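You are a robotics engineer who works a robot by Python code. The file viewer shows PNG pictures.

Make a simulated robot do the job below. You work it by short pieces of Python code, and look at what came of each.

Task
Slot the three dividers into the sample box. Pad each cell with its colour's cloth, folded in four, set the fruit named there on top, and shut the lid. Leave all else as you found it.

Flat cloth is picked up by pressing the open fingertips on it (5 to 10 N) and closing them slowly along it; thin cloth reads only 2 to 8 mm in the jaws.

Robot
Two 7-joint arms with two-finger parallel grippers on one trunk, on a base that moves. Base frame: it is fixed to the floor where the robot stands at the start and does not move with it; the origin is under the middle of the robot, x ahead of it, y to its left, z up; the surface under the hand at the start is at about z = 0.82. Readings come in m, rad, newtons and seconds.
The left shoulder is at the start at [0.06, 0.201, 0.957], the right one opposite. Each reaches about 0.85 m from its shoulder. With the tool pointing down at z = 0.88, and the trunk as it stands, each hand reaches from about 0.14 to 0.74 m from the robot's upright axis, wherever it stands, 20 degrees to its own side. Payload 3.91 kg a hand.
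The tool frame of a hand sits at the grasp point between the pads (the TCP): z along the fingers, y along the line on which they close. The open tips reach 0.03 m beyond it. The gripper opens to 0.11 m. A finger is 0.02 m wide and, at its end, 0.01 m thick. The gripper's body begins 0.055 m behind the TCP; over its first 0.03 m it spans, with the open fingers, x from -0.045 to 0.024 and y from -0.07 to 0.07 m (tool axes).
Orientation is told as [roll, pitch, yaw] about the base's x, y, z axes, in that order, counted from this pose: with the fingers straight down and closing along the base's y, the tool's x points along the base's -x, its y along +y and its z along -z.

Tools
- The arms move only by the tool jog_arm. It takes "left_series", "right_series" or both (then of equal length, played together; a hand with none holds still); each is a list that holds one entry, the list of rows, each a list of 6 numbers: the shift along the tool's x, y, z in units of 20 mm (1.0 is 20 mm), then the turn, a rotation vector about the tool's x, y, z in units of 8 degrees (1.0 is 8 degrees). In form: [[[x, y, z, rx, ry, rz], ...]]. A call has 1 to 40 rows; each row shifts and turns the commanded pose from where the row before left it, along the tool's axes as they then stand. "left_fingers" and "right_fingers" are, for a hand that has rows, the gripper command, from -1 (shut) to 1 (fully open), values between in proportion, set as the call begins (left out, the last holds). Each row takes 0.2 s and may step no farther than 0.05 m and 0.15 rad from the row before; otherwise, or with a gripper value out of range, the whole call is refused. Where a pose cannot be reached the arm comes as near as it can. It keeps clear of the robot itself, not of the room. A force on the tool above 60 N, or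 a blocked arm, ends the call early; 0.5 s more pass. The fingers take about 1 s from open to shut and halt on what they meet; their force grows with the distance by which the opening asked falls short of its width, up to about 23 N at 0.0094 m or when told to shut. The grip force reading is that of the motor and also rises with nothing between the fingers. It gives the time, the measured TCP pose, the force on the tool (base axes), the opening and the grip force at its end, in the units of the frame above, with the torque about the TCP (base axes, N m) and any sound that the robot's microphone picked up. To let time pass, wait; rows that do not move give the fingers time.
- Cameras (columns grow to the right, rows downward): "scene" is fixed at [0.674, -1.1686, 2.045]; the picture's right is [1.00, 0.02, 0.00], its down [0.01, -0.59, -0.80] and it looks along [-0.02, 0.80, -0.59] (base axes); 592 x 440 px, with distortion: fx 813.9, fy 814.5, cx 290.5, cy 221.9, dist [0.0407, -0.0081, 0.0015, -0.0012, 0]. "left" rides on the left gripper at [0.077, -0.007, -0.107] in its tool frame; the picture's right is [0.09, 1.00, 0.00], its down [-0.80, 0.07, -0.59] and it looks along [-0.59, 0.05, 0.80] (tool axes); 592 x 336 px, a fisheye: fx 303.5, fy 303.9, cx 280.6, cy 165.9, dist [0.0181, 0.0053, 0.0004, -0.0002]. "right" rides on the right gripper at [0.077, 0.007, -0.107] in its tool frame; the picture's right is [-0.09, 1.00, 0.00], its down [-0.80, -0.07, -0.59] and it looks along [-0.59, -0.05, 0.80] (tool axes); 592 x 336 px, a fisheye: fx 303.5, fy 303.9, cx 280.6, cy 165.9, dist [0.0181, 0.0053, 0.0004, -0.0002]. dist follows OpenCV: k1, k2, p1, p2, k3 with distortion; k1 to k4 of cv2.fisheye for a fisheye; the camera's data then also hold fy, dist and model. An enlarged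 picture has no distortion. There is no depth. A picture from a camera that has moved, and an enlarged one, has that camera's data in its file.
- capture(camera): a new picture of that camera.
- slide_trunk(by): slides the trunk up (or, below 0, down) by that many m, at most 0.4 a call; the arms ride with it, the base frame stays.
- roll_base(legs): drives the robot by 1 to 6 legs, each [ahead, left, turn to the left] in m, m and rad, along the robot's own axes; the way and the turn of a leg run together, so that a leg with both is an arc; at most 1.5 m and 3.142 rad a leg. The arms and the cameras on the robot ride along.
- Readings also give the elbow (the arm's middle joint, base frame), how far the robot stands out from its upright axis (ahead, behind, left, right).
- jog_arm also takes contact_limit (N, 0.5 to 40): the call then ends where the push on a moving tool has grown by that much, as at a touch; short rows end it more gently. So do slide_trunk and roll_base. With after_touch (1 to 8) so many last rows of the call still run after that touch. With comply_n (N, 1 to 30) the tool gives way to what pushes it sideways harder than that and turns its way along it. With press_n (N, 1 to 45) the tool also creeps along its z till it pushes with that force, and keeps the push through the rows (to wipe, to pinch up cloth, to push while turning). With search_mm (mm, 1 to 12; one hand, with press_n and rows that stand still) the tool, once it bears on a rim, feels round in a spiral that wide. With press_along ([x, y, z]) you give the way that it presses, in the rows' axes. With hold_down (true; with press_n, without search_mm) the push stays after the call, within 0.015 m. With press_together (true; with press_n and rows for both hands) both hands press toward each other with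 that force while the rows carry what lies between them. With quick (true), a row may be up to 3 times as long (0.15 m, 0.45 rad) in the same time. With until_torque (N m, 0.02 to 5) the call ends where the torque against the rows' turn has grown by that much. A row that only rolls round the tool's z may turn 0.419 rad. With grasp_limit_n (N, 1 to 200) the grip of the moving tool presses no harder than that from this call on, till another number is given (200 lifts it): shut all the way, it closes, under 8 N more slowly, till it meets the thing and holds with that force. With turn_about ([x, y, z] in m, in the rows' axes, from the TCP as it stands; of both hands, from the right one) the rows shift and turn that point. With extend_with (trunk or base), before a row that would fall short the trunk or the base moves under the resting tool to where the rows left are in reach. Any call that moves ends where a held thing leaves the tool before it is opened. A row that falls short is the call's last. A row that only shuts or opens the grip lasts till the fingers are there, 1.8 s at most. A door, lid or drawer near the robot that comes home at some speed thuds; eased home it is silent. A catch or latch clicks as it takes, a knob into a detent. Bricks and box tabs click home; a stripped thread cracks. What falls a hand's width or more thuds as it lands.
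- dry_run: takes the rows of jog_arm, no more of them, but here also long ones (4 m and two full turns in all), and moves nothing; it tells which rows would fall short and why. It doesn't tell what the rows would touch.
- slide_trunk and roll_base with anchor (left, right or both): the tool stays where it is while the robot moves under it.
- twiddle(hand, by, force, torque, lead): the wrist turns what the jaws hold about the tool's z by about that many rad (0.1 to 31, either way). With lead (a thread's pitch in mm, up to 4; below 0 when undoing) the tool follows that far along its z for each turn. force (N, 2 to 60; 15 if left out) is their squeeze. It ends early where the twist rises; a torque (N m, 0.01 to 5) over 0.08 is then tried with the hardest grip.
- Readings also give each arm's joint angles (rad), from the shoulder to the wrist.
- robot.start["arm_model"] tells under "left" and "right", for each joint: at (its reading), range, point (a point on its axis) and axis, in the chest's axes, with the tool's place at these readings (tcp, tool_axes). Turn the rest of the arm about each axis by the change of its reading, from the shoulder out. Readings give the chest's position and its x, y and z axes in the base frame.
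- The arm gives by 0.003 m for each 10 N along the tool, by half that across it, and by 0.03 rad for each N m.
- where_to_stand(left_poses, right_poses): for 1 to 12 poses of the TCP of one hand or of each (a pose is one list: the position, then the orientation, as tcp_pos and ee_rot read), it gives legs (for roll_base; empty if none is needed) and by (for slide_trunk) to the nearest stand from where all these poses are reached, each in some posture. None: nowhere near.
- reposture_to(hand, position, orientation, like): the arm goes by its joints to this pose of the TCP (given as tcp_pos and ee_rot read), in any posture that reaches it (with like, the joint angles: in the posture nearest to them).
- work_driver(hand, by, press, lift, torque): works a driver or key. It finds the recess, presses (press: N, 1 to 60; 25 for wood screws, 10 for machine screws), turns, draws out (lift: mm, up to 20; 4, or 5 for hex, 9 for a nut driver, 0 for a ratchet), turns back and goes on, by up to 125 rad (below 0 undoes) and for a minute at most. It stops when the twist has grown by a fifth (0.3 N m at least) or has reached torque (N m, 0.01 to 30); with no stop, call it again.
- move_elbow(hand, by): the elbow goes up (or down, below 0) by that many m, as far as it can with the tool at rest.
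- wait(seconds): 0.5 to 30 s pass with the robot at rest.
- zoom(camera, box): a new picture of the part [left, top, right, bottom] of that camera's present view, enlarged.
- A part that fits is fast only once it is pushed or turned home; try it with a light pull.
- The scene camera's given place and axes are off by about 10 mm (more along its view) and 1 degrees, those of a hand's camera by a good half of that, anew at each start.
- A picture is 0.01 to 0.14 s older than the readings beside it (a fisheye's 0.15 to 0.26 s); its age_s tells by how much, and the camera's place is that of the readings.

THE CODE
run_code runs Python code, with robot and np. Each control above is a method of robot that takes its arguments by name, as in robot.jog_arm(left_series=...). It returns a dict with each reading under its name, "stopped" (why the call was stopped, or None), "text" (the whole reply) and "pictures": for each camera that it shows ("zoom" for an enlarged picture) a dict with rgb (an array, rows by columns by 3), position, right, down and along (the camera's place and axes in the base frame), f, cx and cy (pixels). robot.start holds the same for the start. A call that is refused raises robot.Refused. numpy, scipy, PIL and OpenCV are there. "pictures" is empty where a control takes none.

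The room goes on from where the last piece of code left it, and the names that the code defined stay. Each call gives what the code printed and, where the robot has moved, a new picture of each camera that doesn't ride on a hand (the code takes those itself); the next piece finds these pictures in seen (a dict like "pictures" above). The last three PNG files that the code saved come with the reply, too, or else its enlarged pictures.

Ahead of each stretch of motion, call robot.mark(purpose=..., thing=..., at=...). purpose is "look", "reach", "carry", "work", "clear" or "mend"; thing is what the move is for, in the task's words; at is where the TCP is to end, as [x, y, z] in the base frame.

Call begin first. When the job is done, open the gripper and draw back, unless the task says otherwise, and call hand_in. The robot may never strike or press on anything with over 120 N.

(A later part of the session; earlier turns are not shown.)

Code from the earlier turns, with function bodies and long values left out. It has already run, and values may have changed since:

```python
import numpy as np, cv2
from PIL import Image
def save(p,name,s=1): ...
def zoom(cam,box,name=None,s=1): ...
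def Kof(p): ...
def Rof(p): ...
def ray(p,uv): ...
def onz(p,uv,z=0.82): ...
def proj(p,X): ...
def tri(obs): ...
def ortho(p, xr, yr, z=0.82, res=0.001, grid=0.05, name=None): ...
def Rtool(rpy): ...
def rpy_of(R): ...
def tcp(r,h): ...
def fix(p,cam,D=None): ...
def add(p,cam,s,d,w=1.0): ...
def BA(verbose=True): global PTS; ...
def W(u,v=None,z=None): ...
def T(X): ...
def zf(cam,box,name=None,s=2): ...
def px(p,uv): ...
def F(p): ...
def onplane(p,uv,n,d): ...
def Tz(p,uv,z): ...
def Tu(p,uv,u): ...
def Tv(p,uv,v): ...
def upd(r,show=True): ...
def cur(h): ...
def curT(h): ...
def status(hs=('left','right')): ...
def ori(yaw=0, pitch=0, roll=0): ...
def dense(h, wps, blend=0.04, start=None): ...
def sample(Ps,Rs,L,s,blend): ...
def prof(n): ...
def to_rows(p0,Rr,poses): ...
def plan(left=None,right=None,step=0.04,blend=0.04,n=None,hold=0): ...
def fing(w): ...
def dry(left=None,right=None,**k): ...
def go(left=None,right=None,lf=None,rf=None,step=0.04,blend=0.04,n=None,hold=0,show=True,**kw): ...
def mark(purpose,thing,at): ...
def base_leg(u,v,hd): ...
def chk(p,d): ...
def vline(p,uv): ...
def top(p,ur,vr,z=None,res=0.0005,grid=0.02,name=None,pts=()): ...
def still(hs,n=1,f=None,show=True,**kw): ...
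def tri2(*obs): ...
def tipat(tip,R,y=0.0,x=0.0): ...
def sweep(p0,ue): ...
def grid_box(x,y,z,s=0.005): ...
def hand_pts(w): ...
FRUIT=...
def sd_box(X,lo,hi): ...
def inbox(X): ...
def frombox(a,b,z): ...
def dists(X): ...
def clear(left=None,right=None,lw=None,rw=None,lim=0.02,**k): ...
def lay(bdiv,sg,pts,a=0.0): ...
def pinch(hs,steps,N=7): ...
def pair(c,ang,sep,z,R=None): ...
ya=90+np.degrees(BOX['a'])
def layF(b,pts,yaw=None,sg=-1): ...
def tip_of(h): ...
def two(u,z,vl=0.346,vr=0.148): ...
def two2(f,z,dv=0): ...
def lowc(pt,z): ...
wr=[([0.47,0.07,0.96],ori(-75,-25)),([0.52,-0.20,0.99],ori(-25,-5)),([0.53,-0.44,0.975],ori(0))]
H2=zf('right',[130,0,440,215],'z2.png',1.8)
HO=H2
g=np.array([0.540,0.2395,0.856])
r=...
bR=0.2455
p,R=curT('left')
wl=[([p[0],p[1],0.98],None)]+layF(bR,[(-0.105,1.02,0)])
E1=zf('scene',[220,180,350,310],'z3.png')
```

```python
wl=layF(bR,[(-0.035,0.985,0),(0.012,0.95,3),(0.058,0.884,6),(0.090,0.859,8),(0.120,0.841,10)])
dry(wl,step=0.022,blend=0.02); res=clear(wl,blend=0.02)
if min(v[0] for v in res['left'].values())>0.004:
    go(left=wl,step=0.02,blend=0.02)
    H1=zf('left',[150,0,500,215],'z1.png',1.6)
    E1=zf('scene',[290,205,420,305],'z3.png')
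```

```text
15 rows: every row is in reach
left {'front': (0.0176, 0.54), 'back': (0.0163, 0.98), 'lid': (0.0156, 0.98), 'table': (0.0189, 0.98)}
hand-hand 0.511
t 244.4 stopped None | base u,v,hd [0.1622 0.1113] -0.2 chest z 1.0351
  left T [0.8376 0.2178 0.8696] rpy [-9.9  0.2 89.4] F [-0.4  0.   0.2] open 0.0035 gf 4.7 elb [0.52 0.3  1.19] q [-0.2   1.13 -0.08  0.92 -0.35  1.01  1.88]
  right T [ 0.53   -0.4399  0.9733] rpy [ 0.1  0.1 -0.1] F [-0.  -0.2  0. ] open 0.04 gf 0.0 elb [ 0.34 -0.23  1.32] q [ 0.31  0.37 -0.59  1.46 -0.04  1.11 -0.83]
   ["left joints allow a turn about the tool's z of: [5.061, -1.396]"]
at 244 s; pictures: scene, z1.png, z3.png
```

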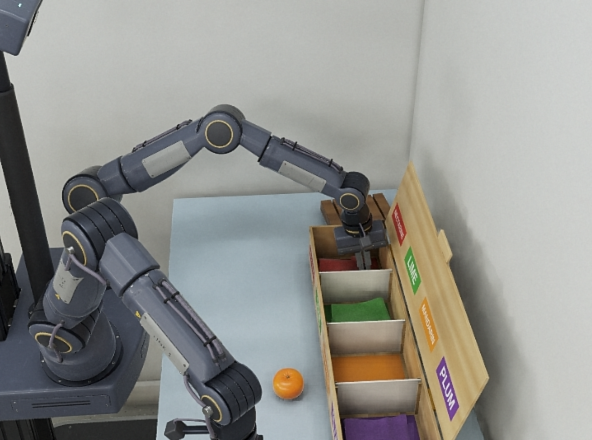

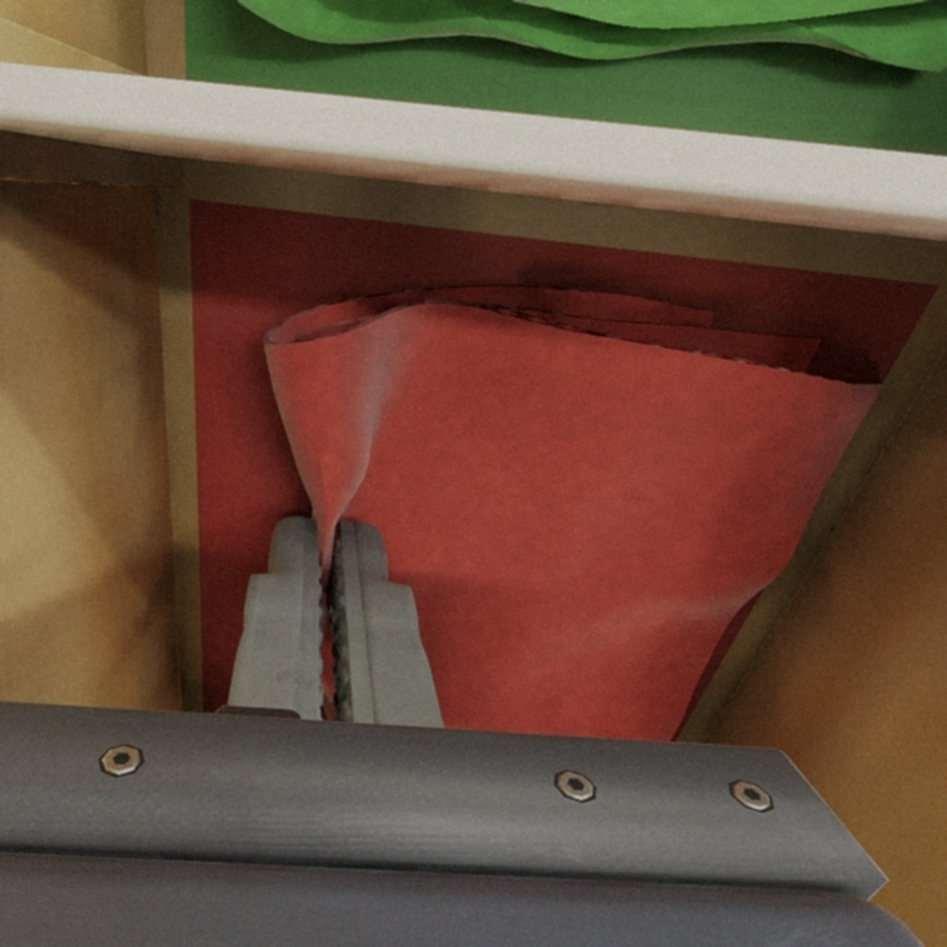

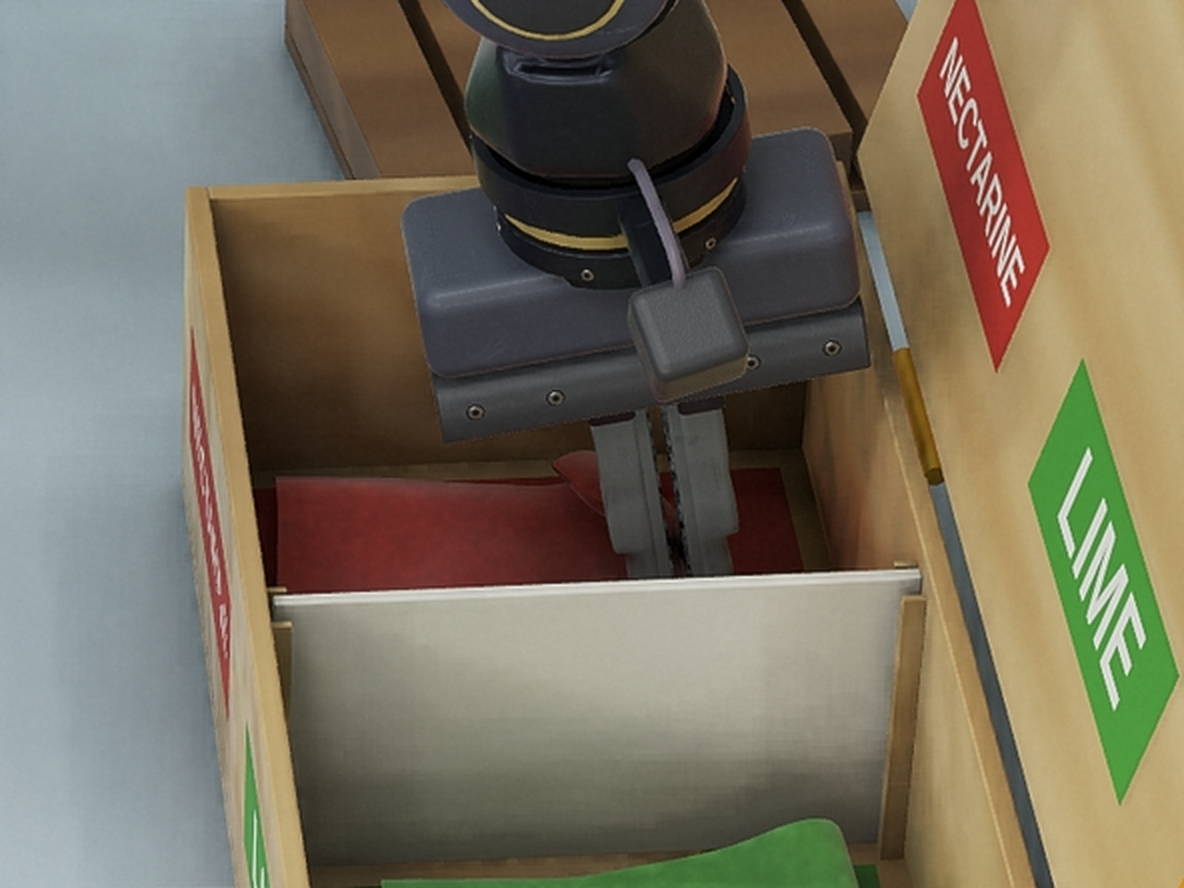

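```python
p,R=curT('left')
wl=[(p+[0.0,0,0.045],None),(p+[-0.04,0,0.11],ori(ya))]
res=clear(wl,None,0.04,blend=0.02)
mark('clear','red cloth',wl[-1][0])
still(['left'],1,f=0.04,show=False)
go(left=wl,step=0.025,blend=0.02)
H1=zf('left',[130,0,450,215],'z1.png',1.6)
E1=zf('scene',[300,220,410,300],'z3.png')
```

```text
left {'back': (0.0146, 0.0), 'lid': (0.0163, 0.0), 'table': (0.0168, 0.0)}
hand-hand 0.545
t 247.2 stopped None | base u,v,hd [0.1622 0.1113] -0.2 chest z 1.0353
  left T [0.7977 0.2177 0.9804] rpy [-0.1  0.2 89.5] F [-0.  -0.1 -0.4] open 0.0395 gf 0.0 elb [0.5  0.31 1.23] q [-0.25  0.99 -0.02  0.82 -0.32  1.42  1.86]
  right T [ 0.5301 -0.4398  0.9733] rpy [ 0.2  0.2 -0.1] F [ 0.   0.1 -0.2] open 0.04 gf 0.0 elb [ 0.34 -0.23  1.32] q [ 0.31  0.37 -0.59  1.46 -0.03  1.11 -0.83]
   ["left joints allow a turn about the tool's z of: [5.061, -1.222]"]
at 247 s; pictures: scene, z1.png, z3.png
```

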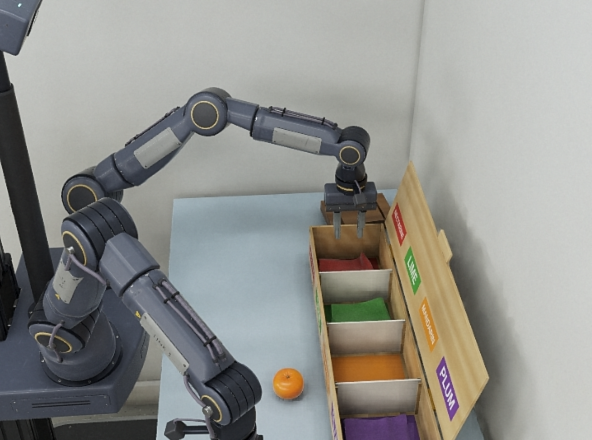

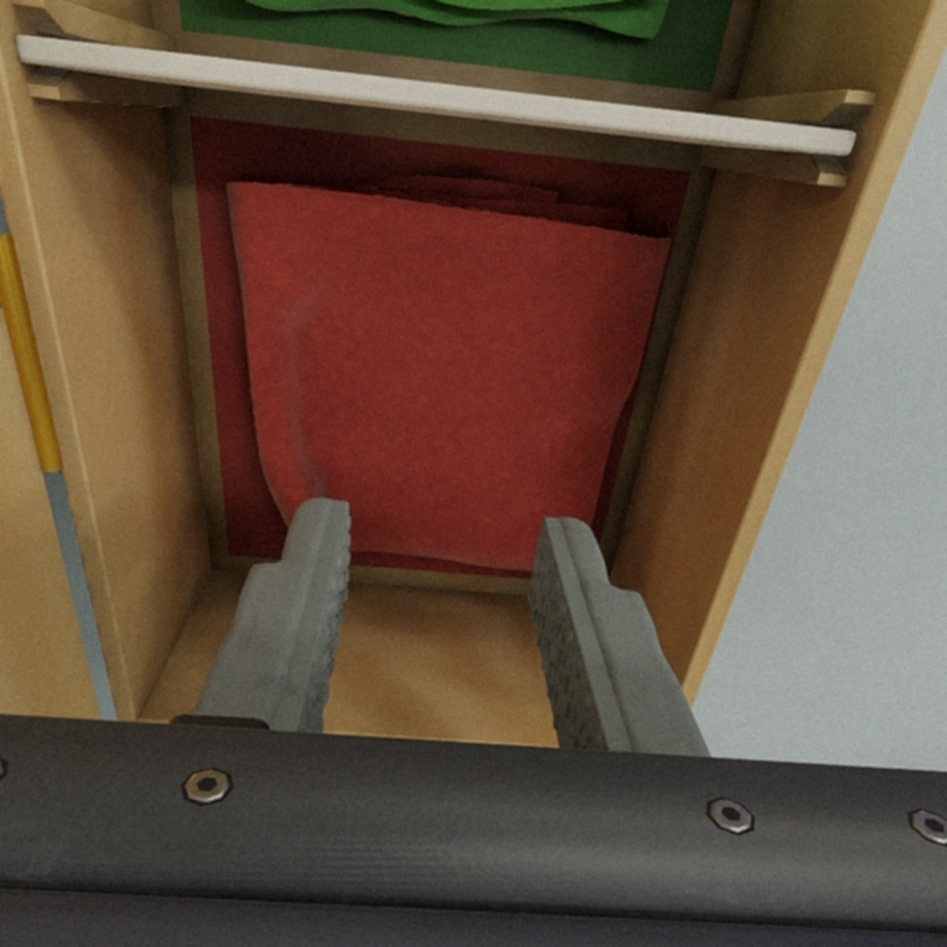

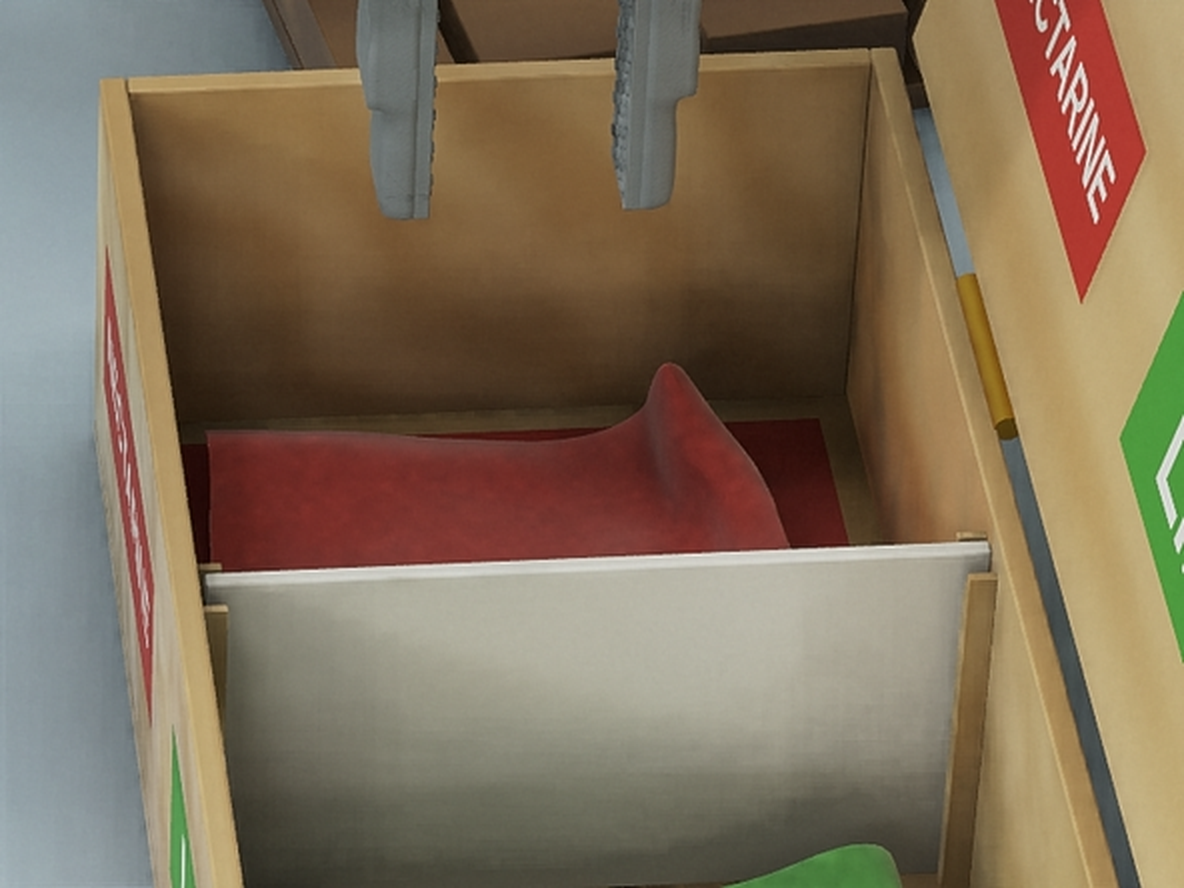

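```python
for v in (0.265,0.275,0.285): print(Tv(E1,[(668,365),(655,440)],v))
print(Tz(H1,[(228,182),(668,238),(625,207),(557,190),(530,570),(265,470)],0.83))
Rp=ori(ya,9,-11)
wl=[tipat([0.812,0.262,0.875],Rp),tipat([0.817,0.268,0.846],Rp),tipat([0.838,0.268,0.843],Rp),tipat([0.846,0.267,0.8345],Rp)]
w2=[tipat([0.842,0.264,0.87],Rp),tipat([0.80,0.24,0.955],ori(ya))]
dry(wl+w2,step=0.015,blend=0.006); res=clear(wl+w2,None,0.0,blend=0.006)
```

```text
[[0.8414 0.265  0.8631]
 [0.8396 0.265  0.842 ]]
[[0.8433 0.275  0.8552]
 [0.8414 0.275  0.834 ]]
[[0.8452 0.285  0.8473]
 [0.8433 0.285  0.8259]]
[[0.8672 0.162  0.83  ]
 [0.7304 0.166  0.83  ]
 [0.7458 0.1588 0.83  ]
 [0.7675 0.1561 0.83  ]
 [0.7556 0.2875 0.83  ]
 [0.8615 0.2528 0.83  ]]
21 rows: every row is in reach
left {'front': (0.0199, 0.37), 'back': (0.0087, 0.51), 'ends': (0.0041, 0.51), 'lid': (0.0142, 0.51), 'table': (0.0134, 0.51)}
hand-hand 0.546
at 247 s; pictures: scene
```

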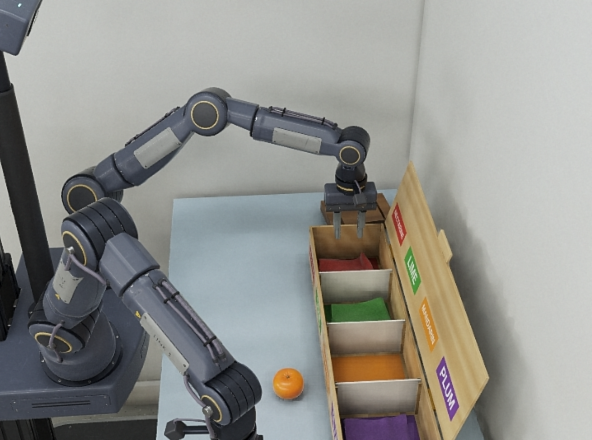

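```python
Rp=ori(ya,13,-15)
wl=[tipat([0.815,0.258,0.878],Rp),tipat([0.822,0.266,0.846],Rp),tipat([0.843,0.266,0.844],Rp),tipat([0.853,0.266,0.8365],Rp)]
w2=[tipat([0.848,0.262,0.872],Rp),tipat([0.79,0.24,0.955],ori(ya))]
dry(wl+w2,step=0.015,blend=0.006); res=clear(wl+w2,None,0.0,blend=0.006)
if min(v[0] for v in res['left'].values())>0.005:
    mark('work','red cloth',wl[-1][0])
    go(left=wl,lf=0.0,step=0.018,blend=0.006)
    mark('clear','red cloth',w2[-1][0])
    go(left=w2,step=0.028,blend=0.015)
    H1=zf('left',[130,0,450,215],'z1.png',1.6)
    E1=zf('scene',[300,220,410,300],'z3.png')
```

```text
23 rows: every row is in reach
left {'front': (0.0175, 0.41), 'back': (0.0107, 0.54), 'ends': (0.0068, 0.52), 'div': (0.0114, 0.52), 'lid': (0.0142, 0.54), 'table': (0.0142, 0.52)}
hand-hand 0.544
t 250.2 stopped None | base u,v,hd [0.1622 0.1113] -0.2 chest z 1.0353
  left T [0.8448 0.2594 0.8642] rpy [-14.8 -12.9  88.9] F [-0.1  0.1 -0.2] open 0.0 gf 18.3 elb [0.52 0.29 1.2 ] q [-0.26  1.12 -0.19  0.99 -0.54  0.92  1.97]
  right T [ 0.53   -0.4399  0.9733] rpy [ 0.2  0.1 -0.1] F [ 0.   0.  -0.1] open 0.04 gf 0.0 elb [ 0.34 -0.23  1.32] q [ 0.31  0.37 -0.59  1.46 -0.03  1.11 -0.83]
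   ["left joints allow a turn about the tool's z of: [5.236, -1.571]"]
t 252.1 stopped None | base u,v,hd [0.1622 0.1113] -0.2 chest z 1.0348
  left T [0.7895 0.2395 0.9859] rpy [-0.1 -0.1 89.4] F [0.2 0.1 0.1] open 0.0 gf 18.8 elb [0.49 0.32 1.24] q [-0.22  0.94 -0.03  0.89 -0.33  1.4   1.84]
  right T [ 0.53   -0.4398  0.9734] rpy [ 0.1  0.1 -0.1] F [0.1 0.1 0. ] open 0.04 gf 0.1 elb [ 0.34 -0.23  1.32] q [ 0.31  0.37 -0.59  1.46 -0.04  1.11 -0.83]
   ["left joints allow a turn about the tool's z of: [5.061, -1.396]"]
at 252 s; pictures: scene, z1.png, z3.png
```

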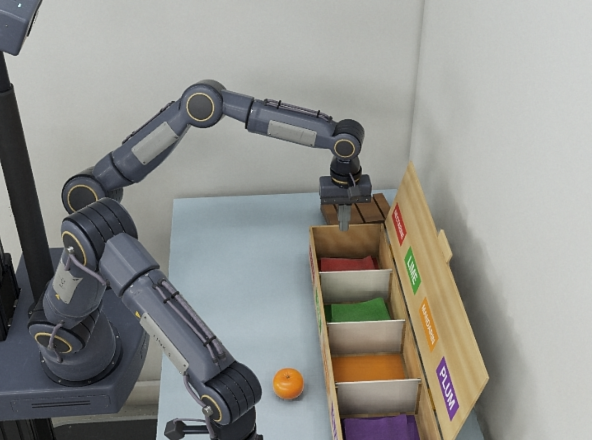

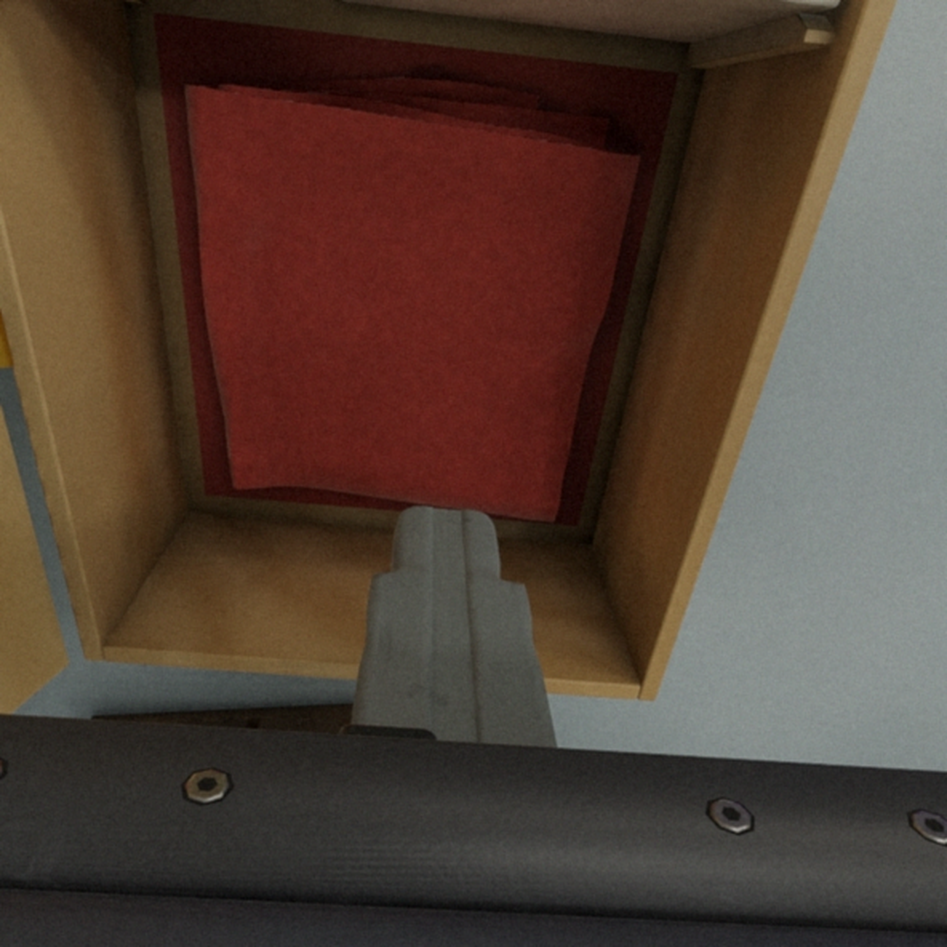

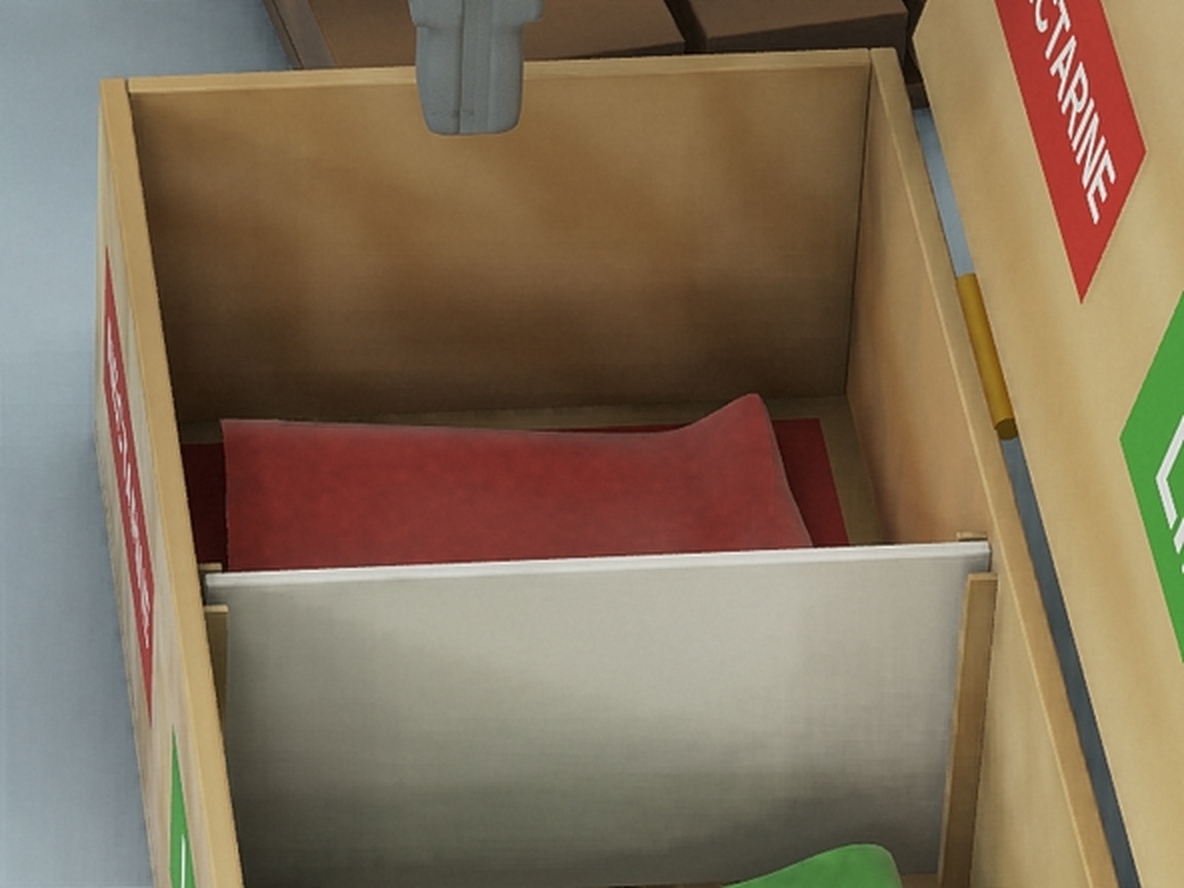

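```python
H1=zf('right',[190,0,330,90],'z1.png',1.6)
H2=zf('right',[125,60,255,170],'z2.png',1.6)
print(Tz(HO,[(478,12),(303,103),(557,240),(42,433),(190,550),(110,397)],0.822))
```

```text
[[ 0.4329 -0.4432  0.822 ]
 [ 0.4455 -0.4861  0.822 ]
 [ 0.4787 -0.4283  0.822 ]
 [ 0.5133 -0.5783  0.822 ]
 [ 0.552  -0.5473  0.822 ]
 [ 0.5055 -0.5553  0.822 ]]
at 252 s; pictures: z1.png, z2.png
```

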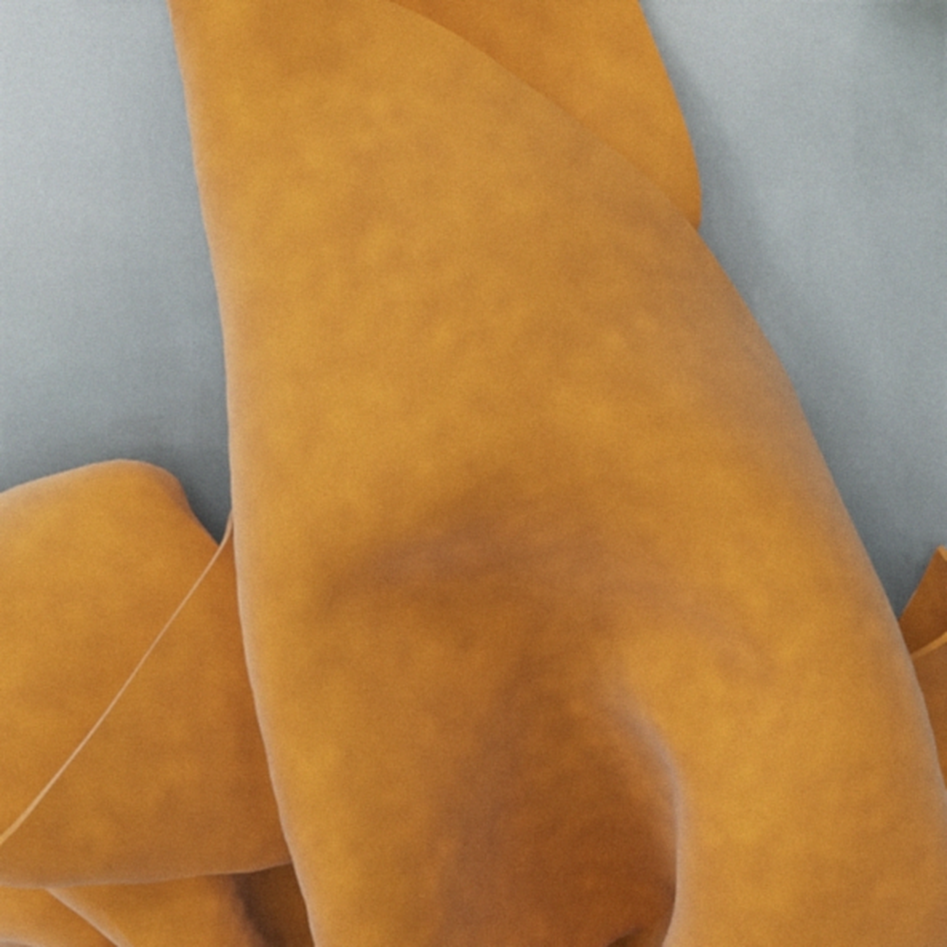

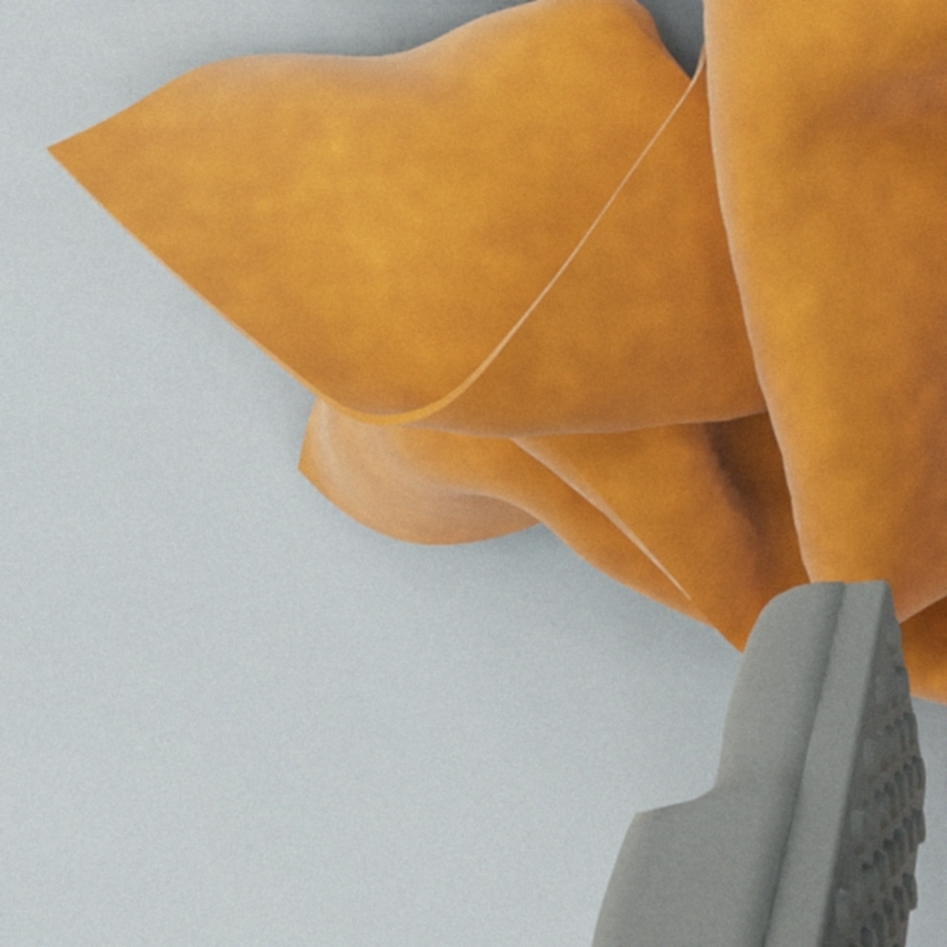

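```python
im=top(HO,(0.41,0.53),(-0.52,-0.36),z=0.825,res=0.0002,grid=0.01)
O1=Tz(HO,[(478,12)],0.8215); print(O1)
def foot(im,c,ang,w,ur,vr,res):
    d_=np.array([np.cos(np.radians(ang)),np.sin(np.radians(ang))]); n_=np.array([-d_[1],d_[0]])
    for s in (1,-1):
        P_=[c[:2]+s*d_*a+n_*b for a,b in ((w/2,.01),(w/2+.01,.01),(w/2+.01,-.01),(w/2,-.01))]
        cv2.polylines(im,[np.int32([[(vr[1]-q[1])/res,(ur[1]-q[0])/res] for q in P_])],True,(0,0,255),2)
ang=-12; w=0.024
g=O1+np.array([np.cos(np.radians(ang)),np.sin(np.radians(ang)),0])*(w/2+0.002)+[0,-0.001,0]
foot(im,g,ang,w,(0.41,0.53),(-0.52,-0.36),0.0002); Image.fromarray(im).save('o1.png')
```

```text
[ 0.4329 -0.4432  0.8215]
at 252 s; pictures: o1.png
```

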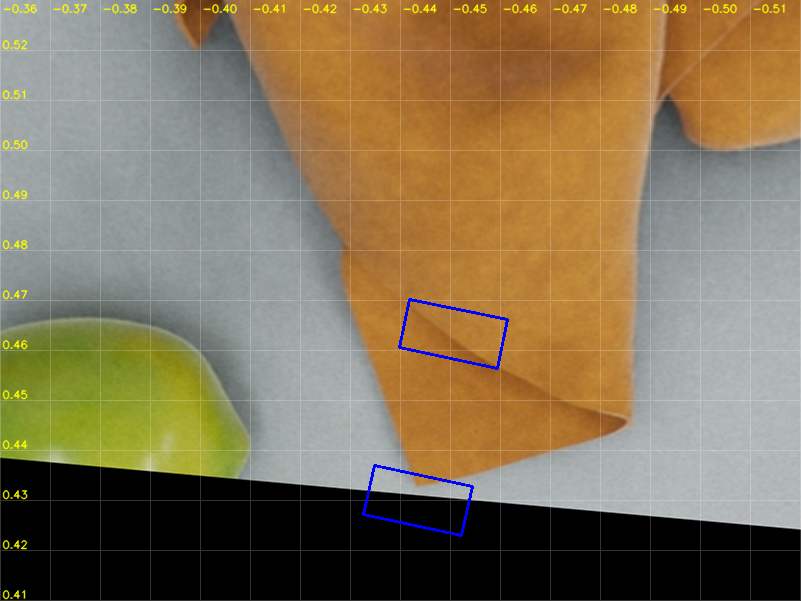

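```python
status()
print(ya, FRUIT)
```

```text
t 252.1 stopped None | base u,v,hd [0.1622 0.1113] -0.2 chest z 1.0348
  left T [0.7895 0.2395 0.9859] rpy [-0.1 -0.1 89.4] F [0.2 0.1 0.1] open 0.0 gf 18.8 elb [0.49 0.32 1.24] q [-0.22  0.94 -0.03  0.89 -0.33  1.4   1.84]
  right T [ 0.53   -0.4398  0.9734] rpy [ 0.1  0.1 -0.1] F [0.1 0.1 0. ] open 0.04 gf 0.1 elb [ 0.34 -0.23  1.32] q [ 0.31  0.37 -0.59  1.46 -0.04  1.11 -0.83]
   ["left joints allow a turn about the tool's z of: [5.061, -1.396]"]
89.35 {'plum': ([0.467, -0.054, 0.846], 0.028), 'mandarin': ([0.637, -0.119, 0.845], 0.031), 'lime': ([0.452, -0.372, 0.844], 0.028), 'nectarine': ([0.665, -0.43, 0.851], 0.033)}
at 252 s; pictures: none, as the robot has not moved
```

```python
p=zf('right',[0,0,592,336],'ho.png',1.6)
ps=zf('scene',[0,0,592,440],'sc.png',2)
im=top(HO,(0.38,0.70),(-0.64,-0.32),res=0.0004,name='to.png')
```

```text
at 252 s; pictures: ho.png, sc.png, to.png
```

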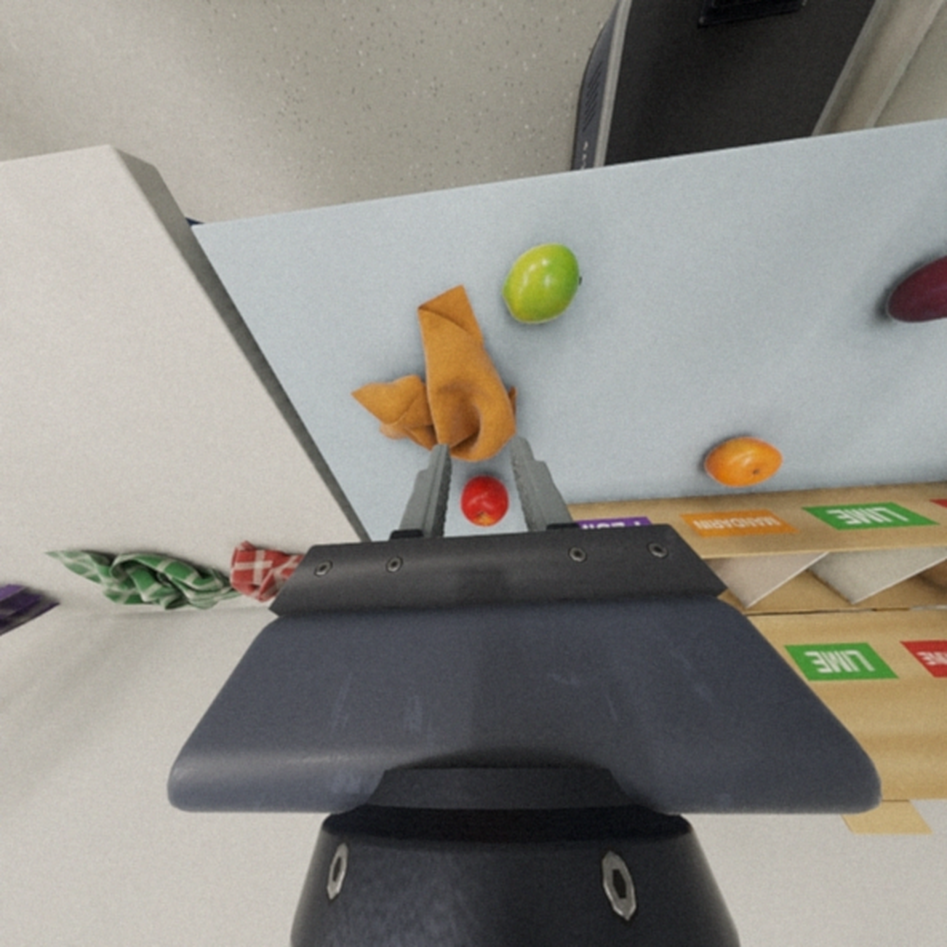

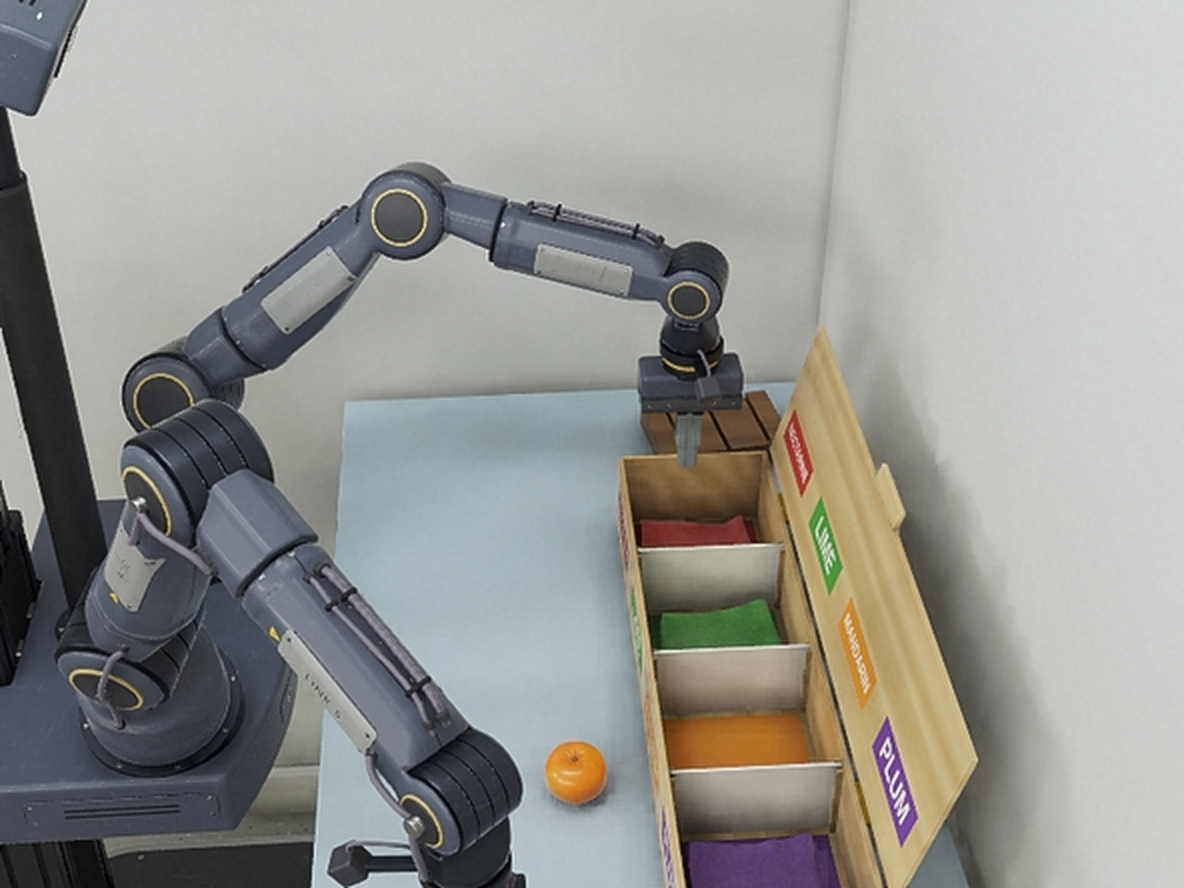

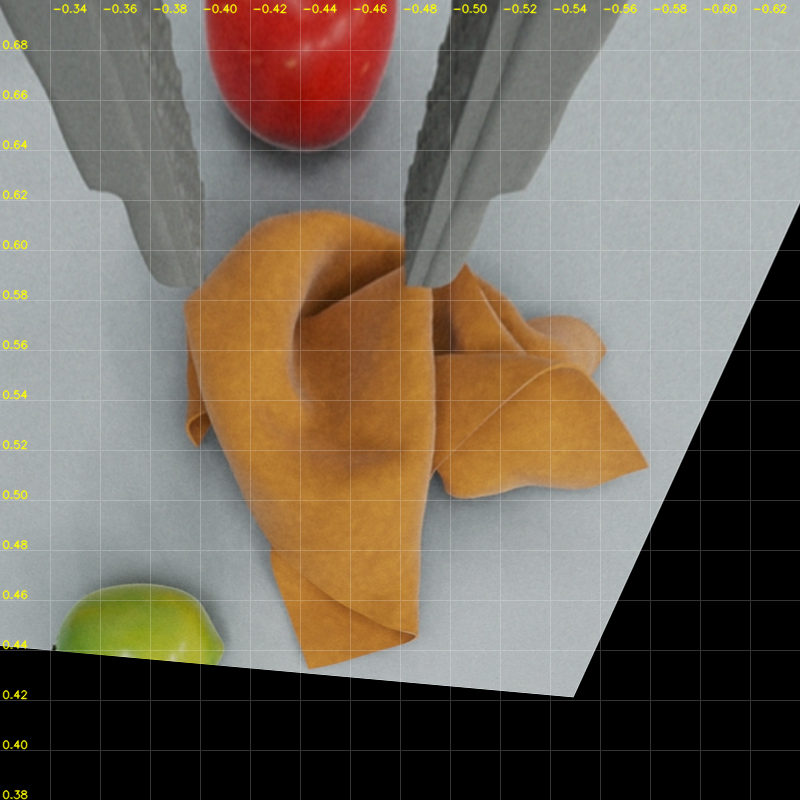

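```python
pa=zf('right',[185,20,305,140],'a.png',1.6)
pb=zf('right',[150,70,250,170],'b.png',1.6)
ur=(0.41,0.51); vr=(-0.50,-0.40); res=0.00015
im=top(pa,ur,vr,res=res,grid=0.01)
O1=np.array([0.4329,-0.4432])
ang=3; w=0.02
d_=np.array([np.cos(np.radians(ang)),np.sin(np.radians(ang))])
c=O1+d_*0.0135+np.array([0,0.002])
foot(im,c,ang,w,ur,vr,res); Image.fromarray(im).save('c.png'); print(c)
```

```text
[ 0.4464 -0.4405]
at 252 s; pictures: a.png, b.png, c.png
```

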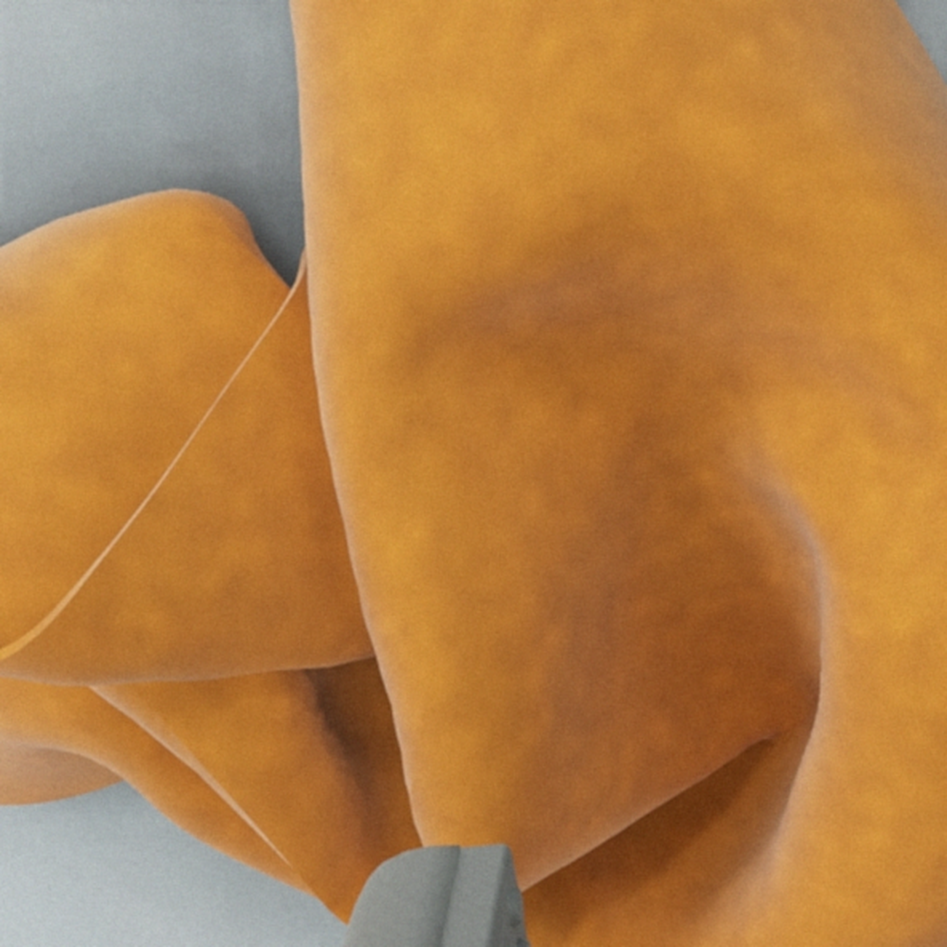

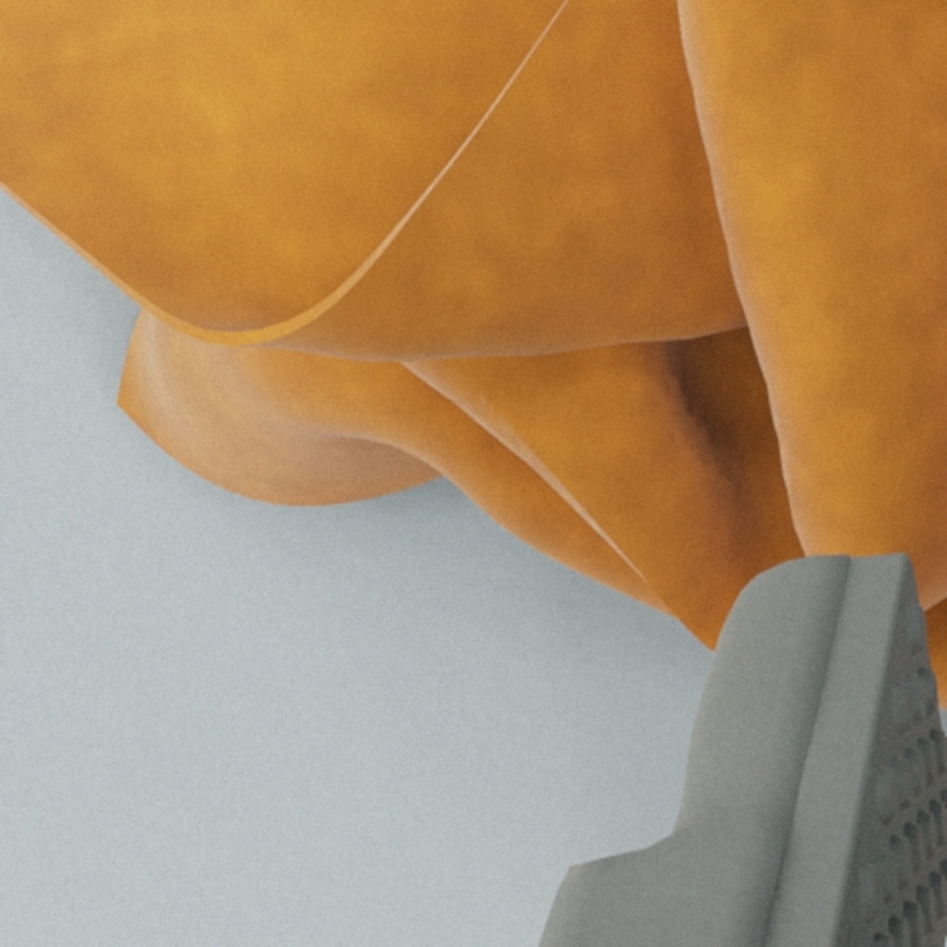

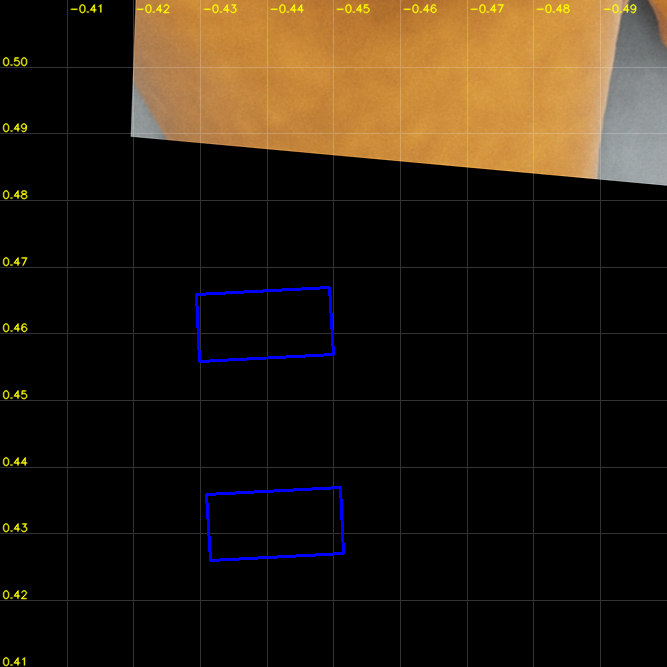

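```python
pa=zf('right',[215,0,335,40],'a.png',1.6)
pb=zf('right',[115,40,225,150],'b.png',1.6)
im=top(pa,ur,vr,res=res,grid=0.01)
foot(im,c,ang,w,ur,vr,res); Image.fromarray(im).save('c.png'); print(c)
```

```text
[ 0.4464 -0.4405]
at 252 s; pictures: a.png, b.png, c.png
```

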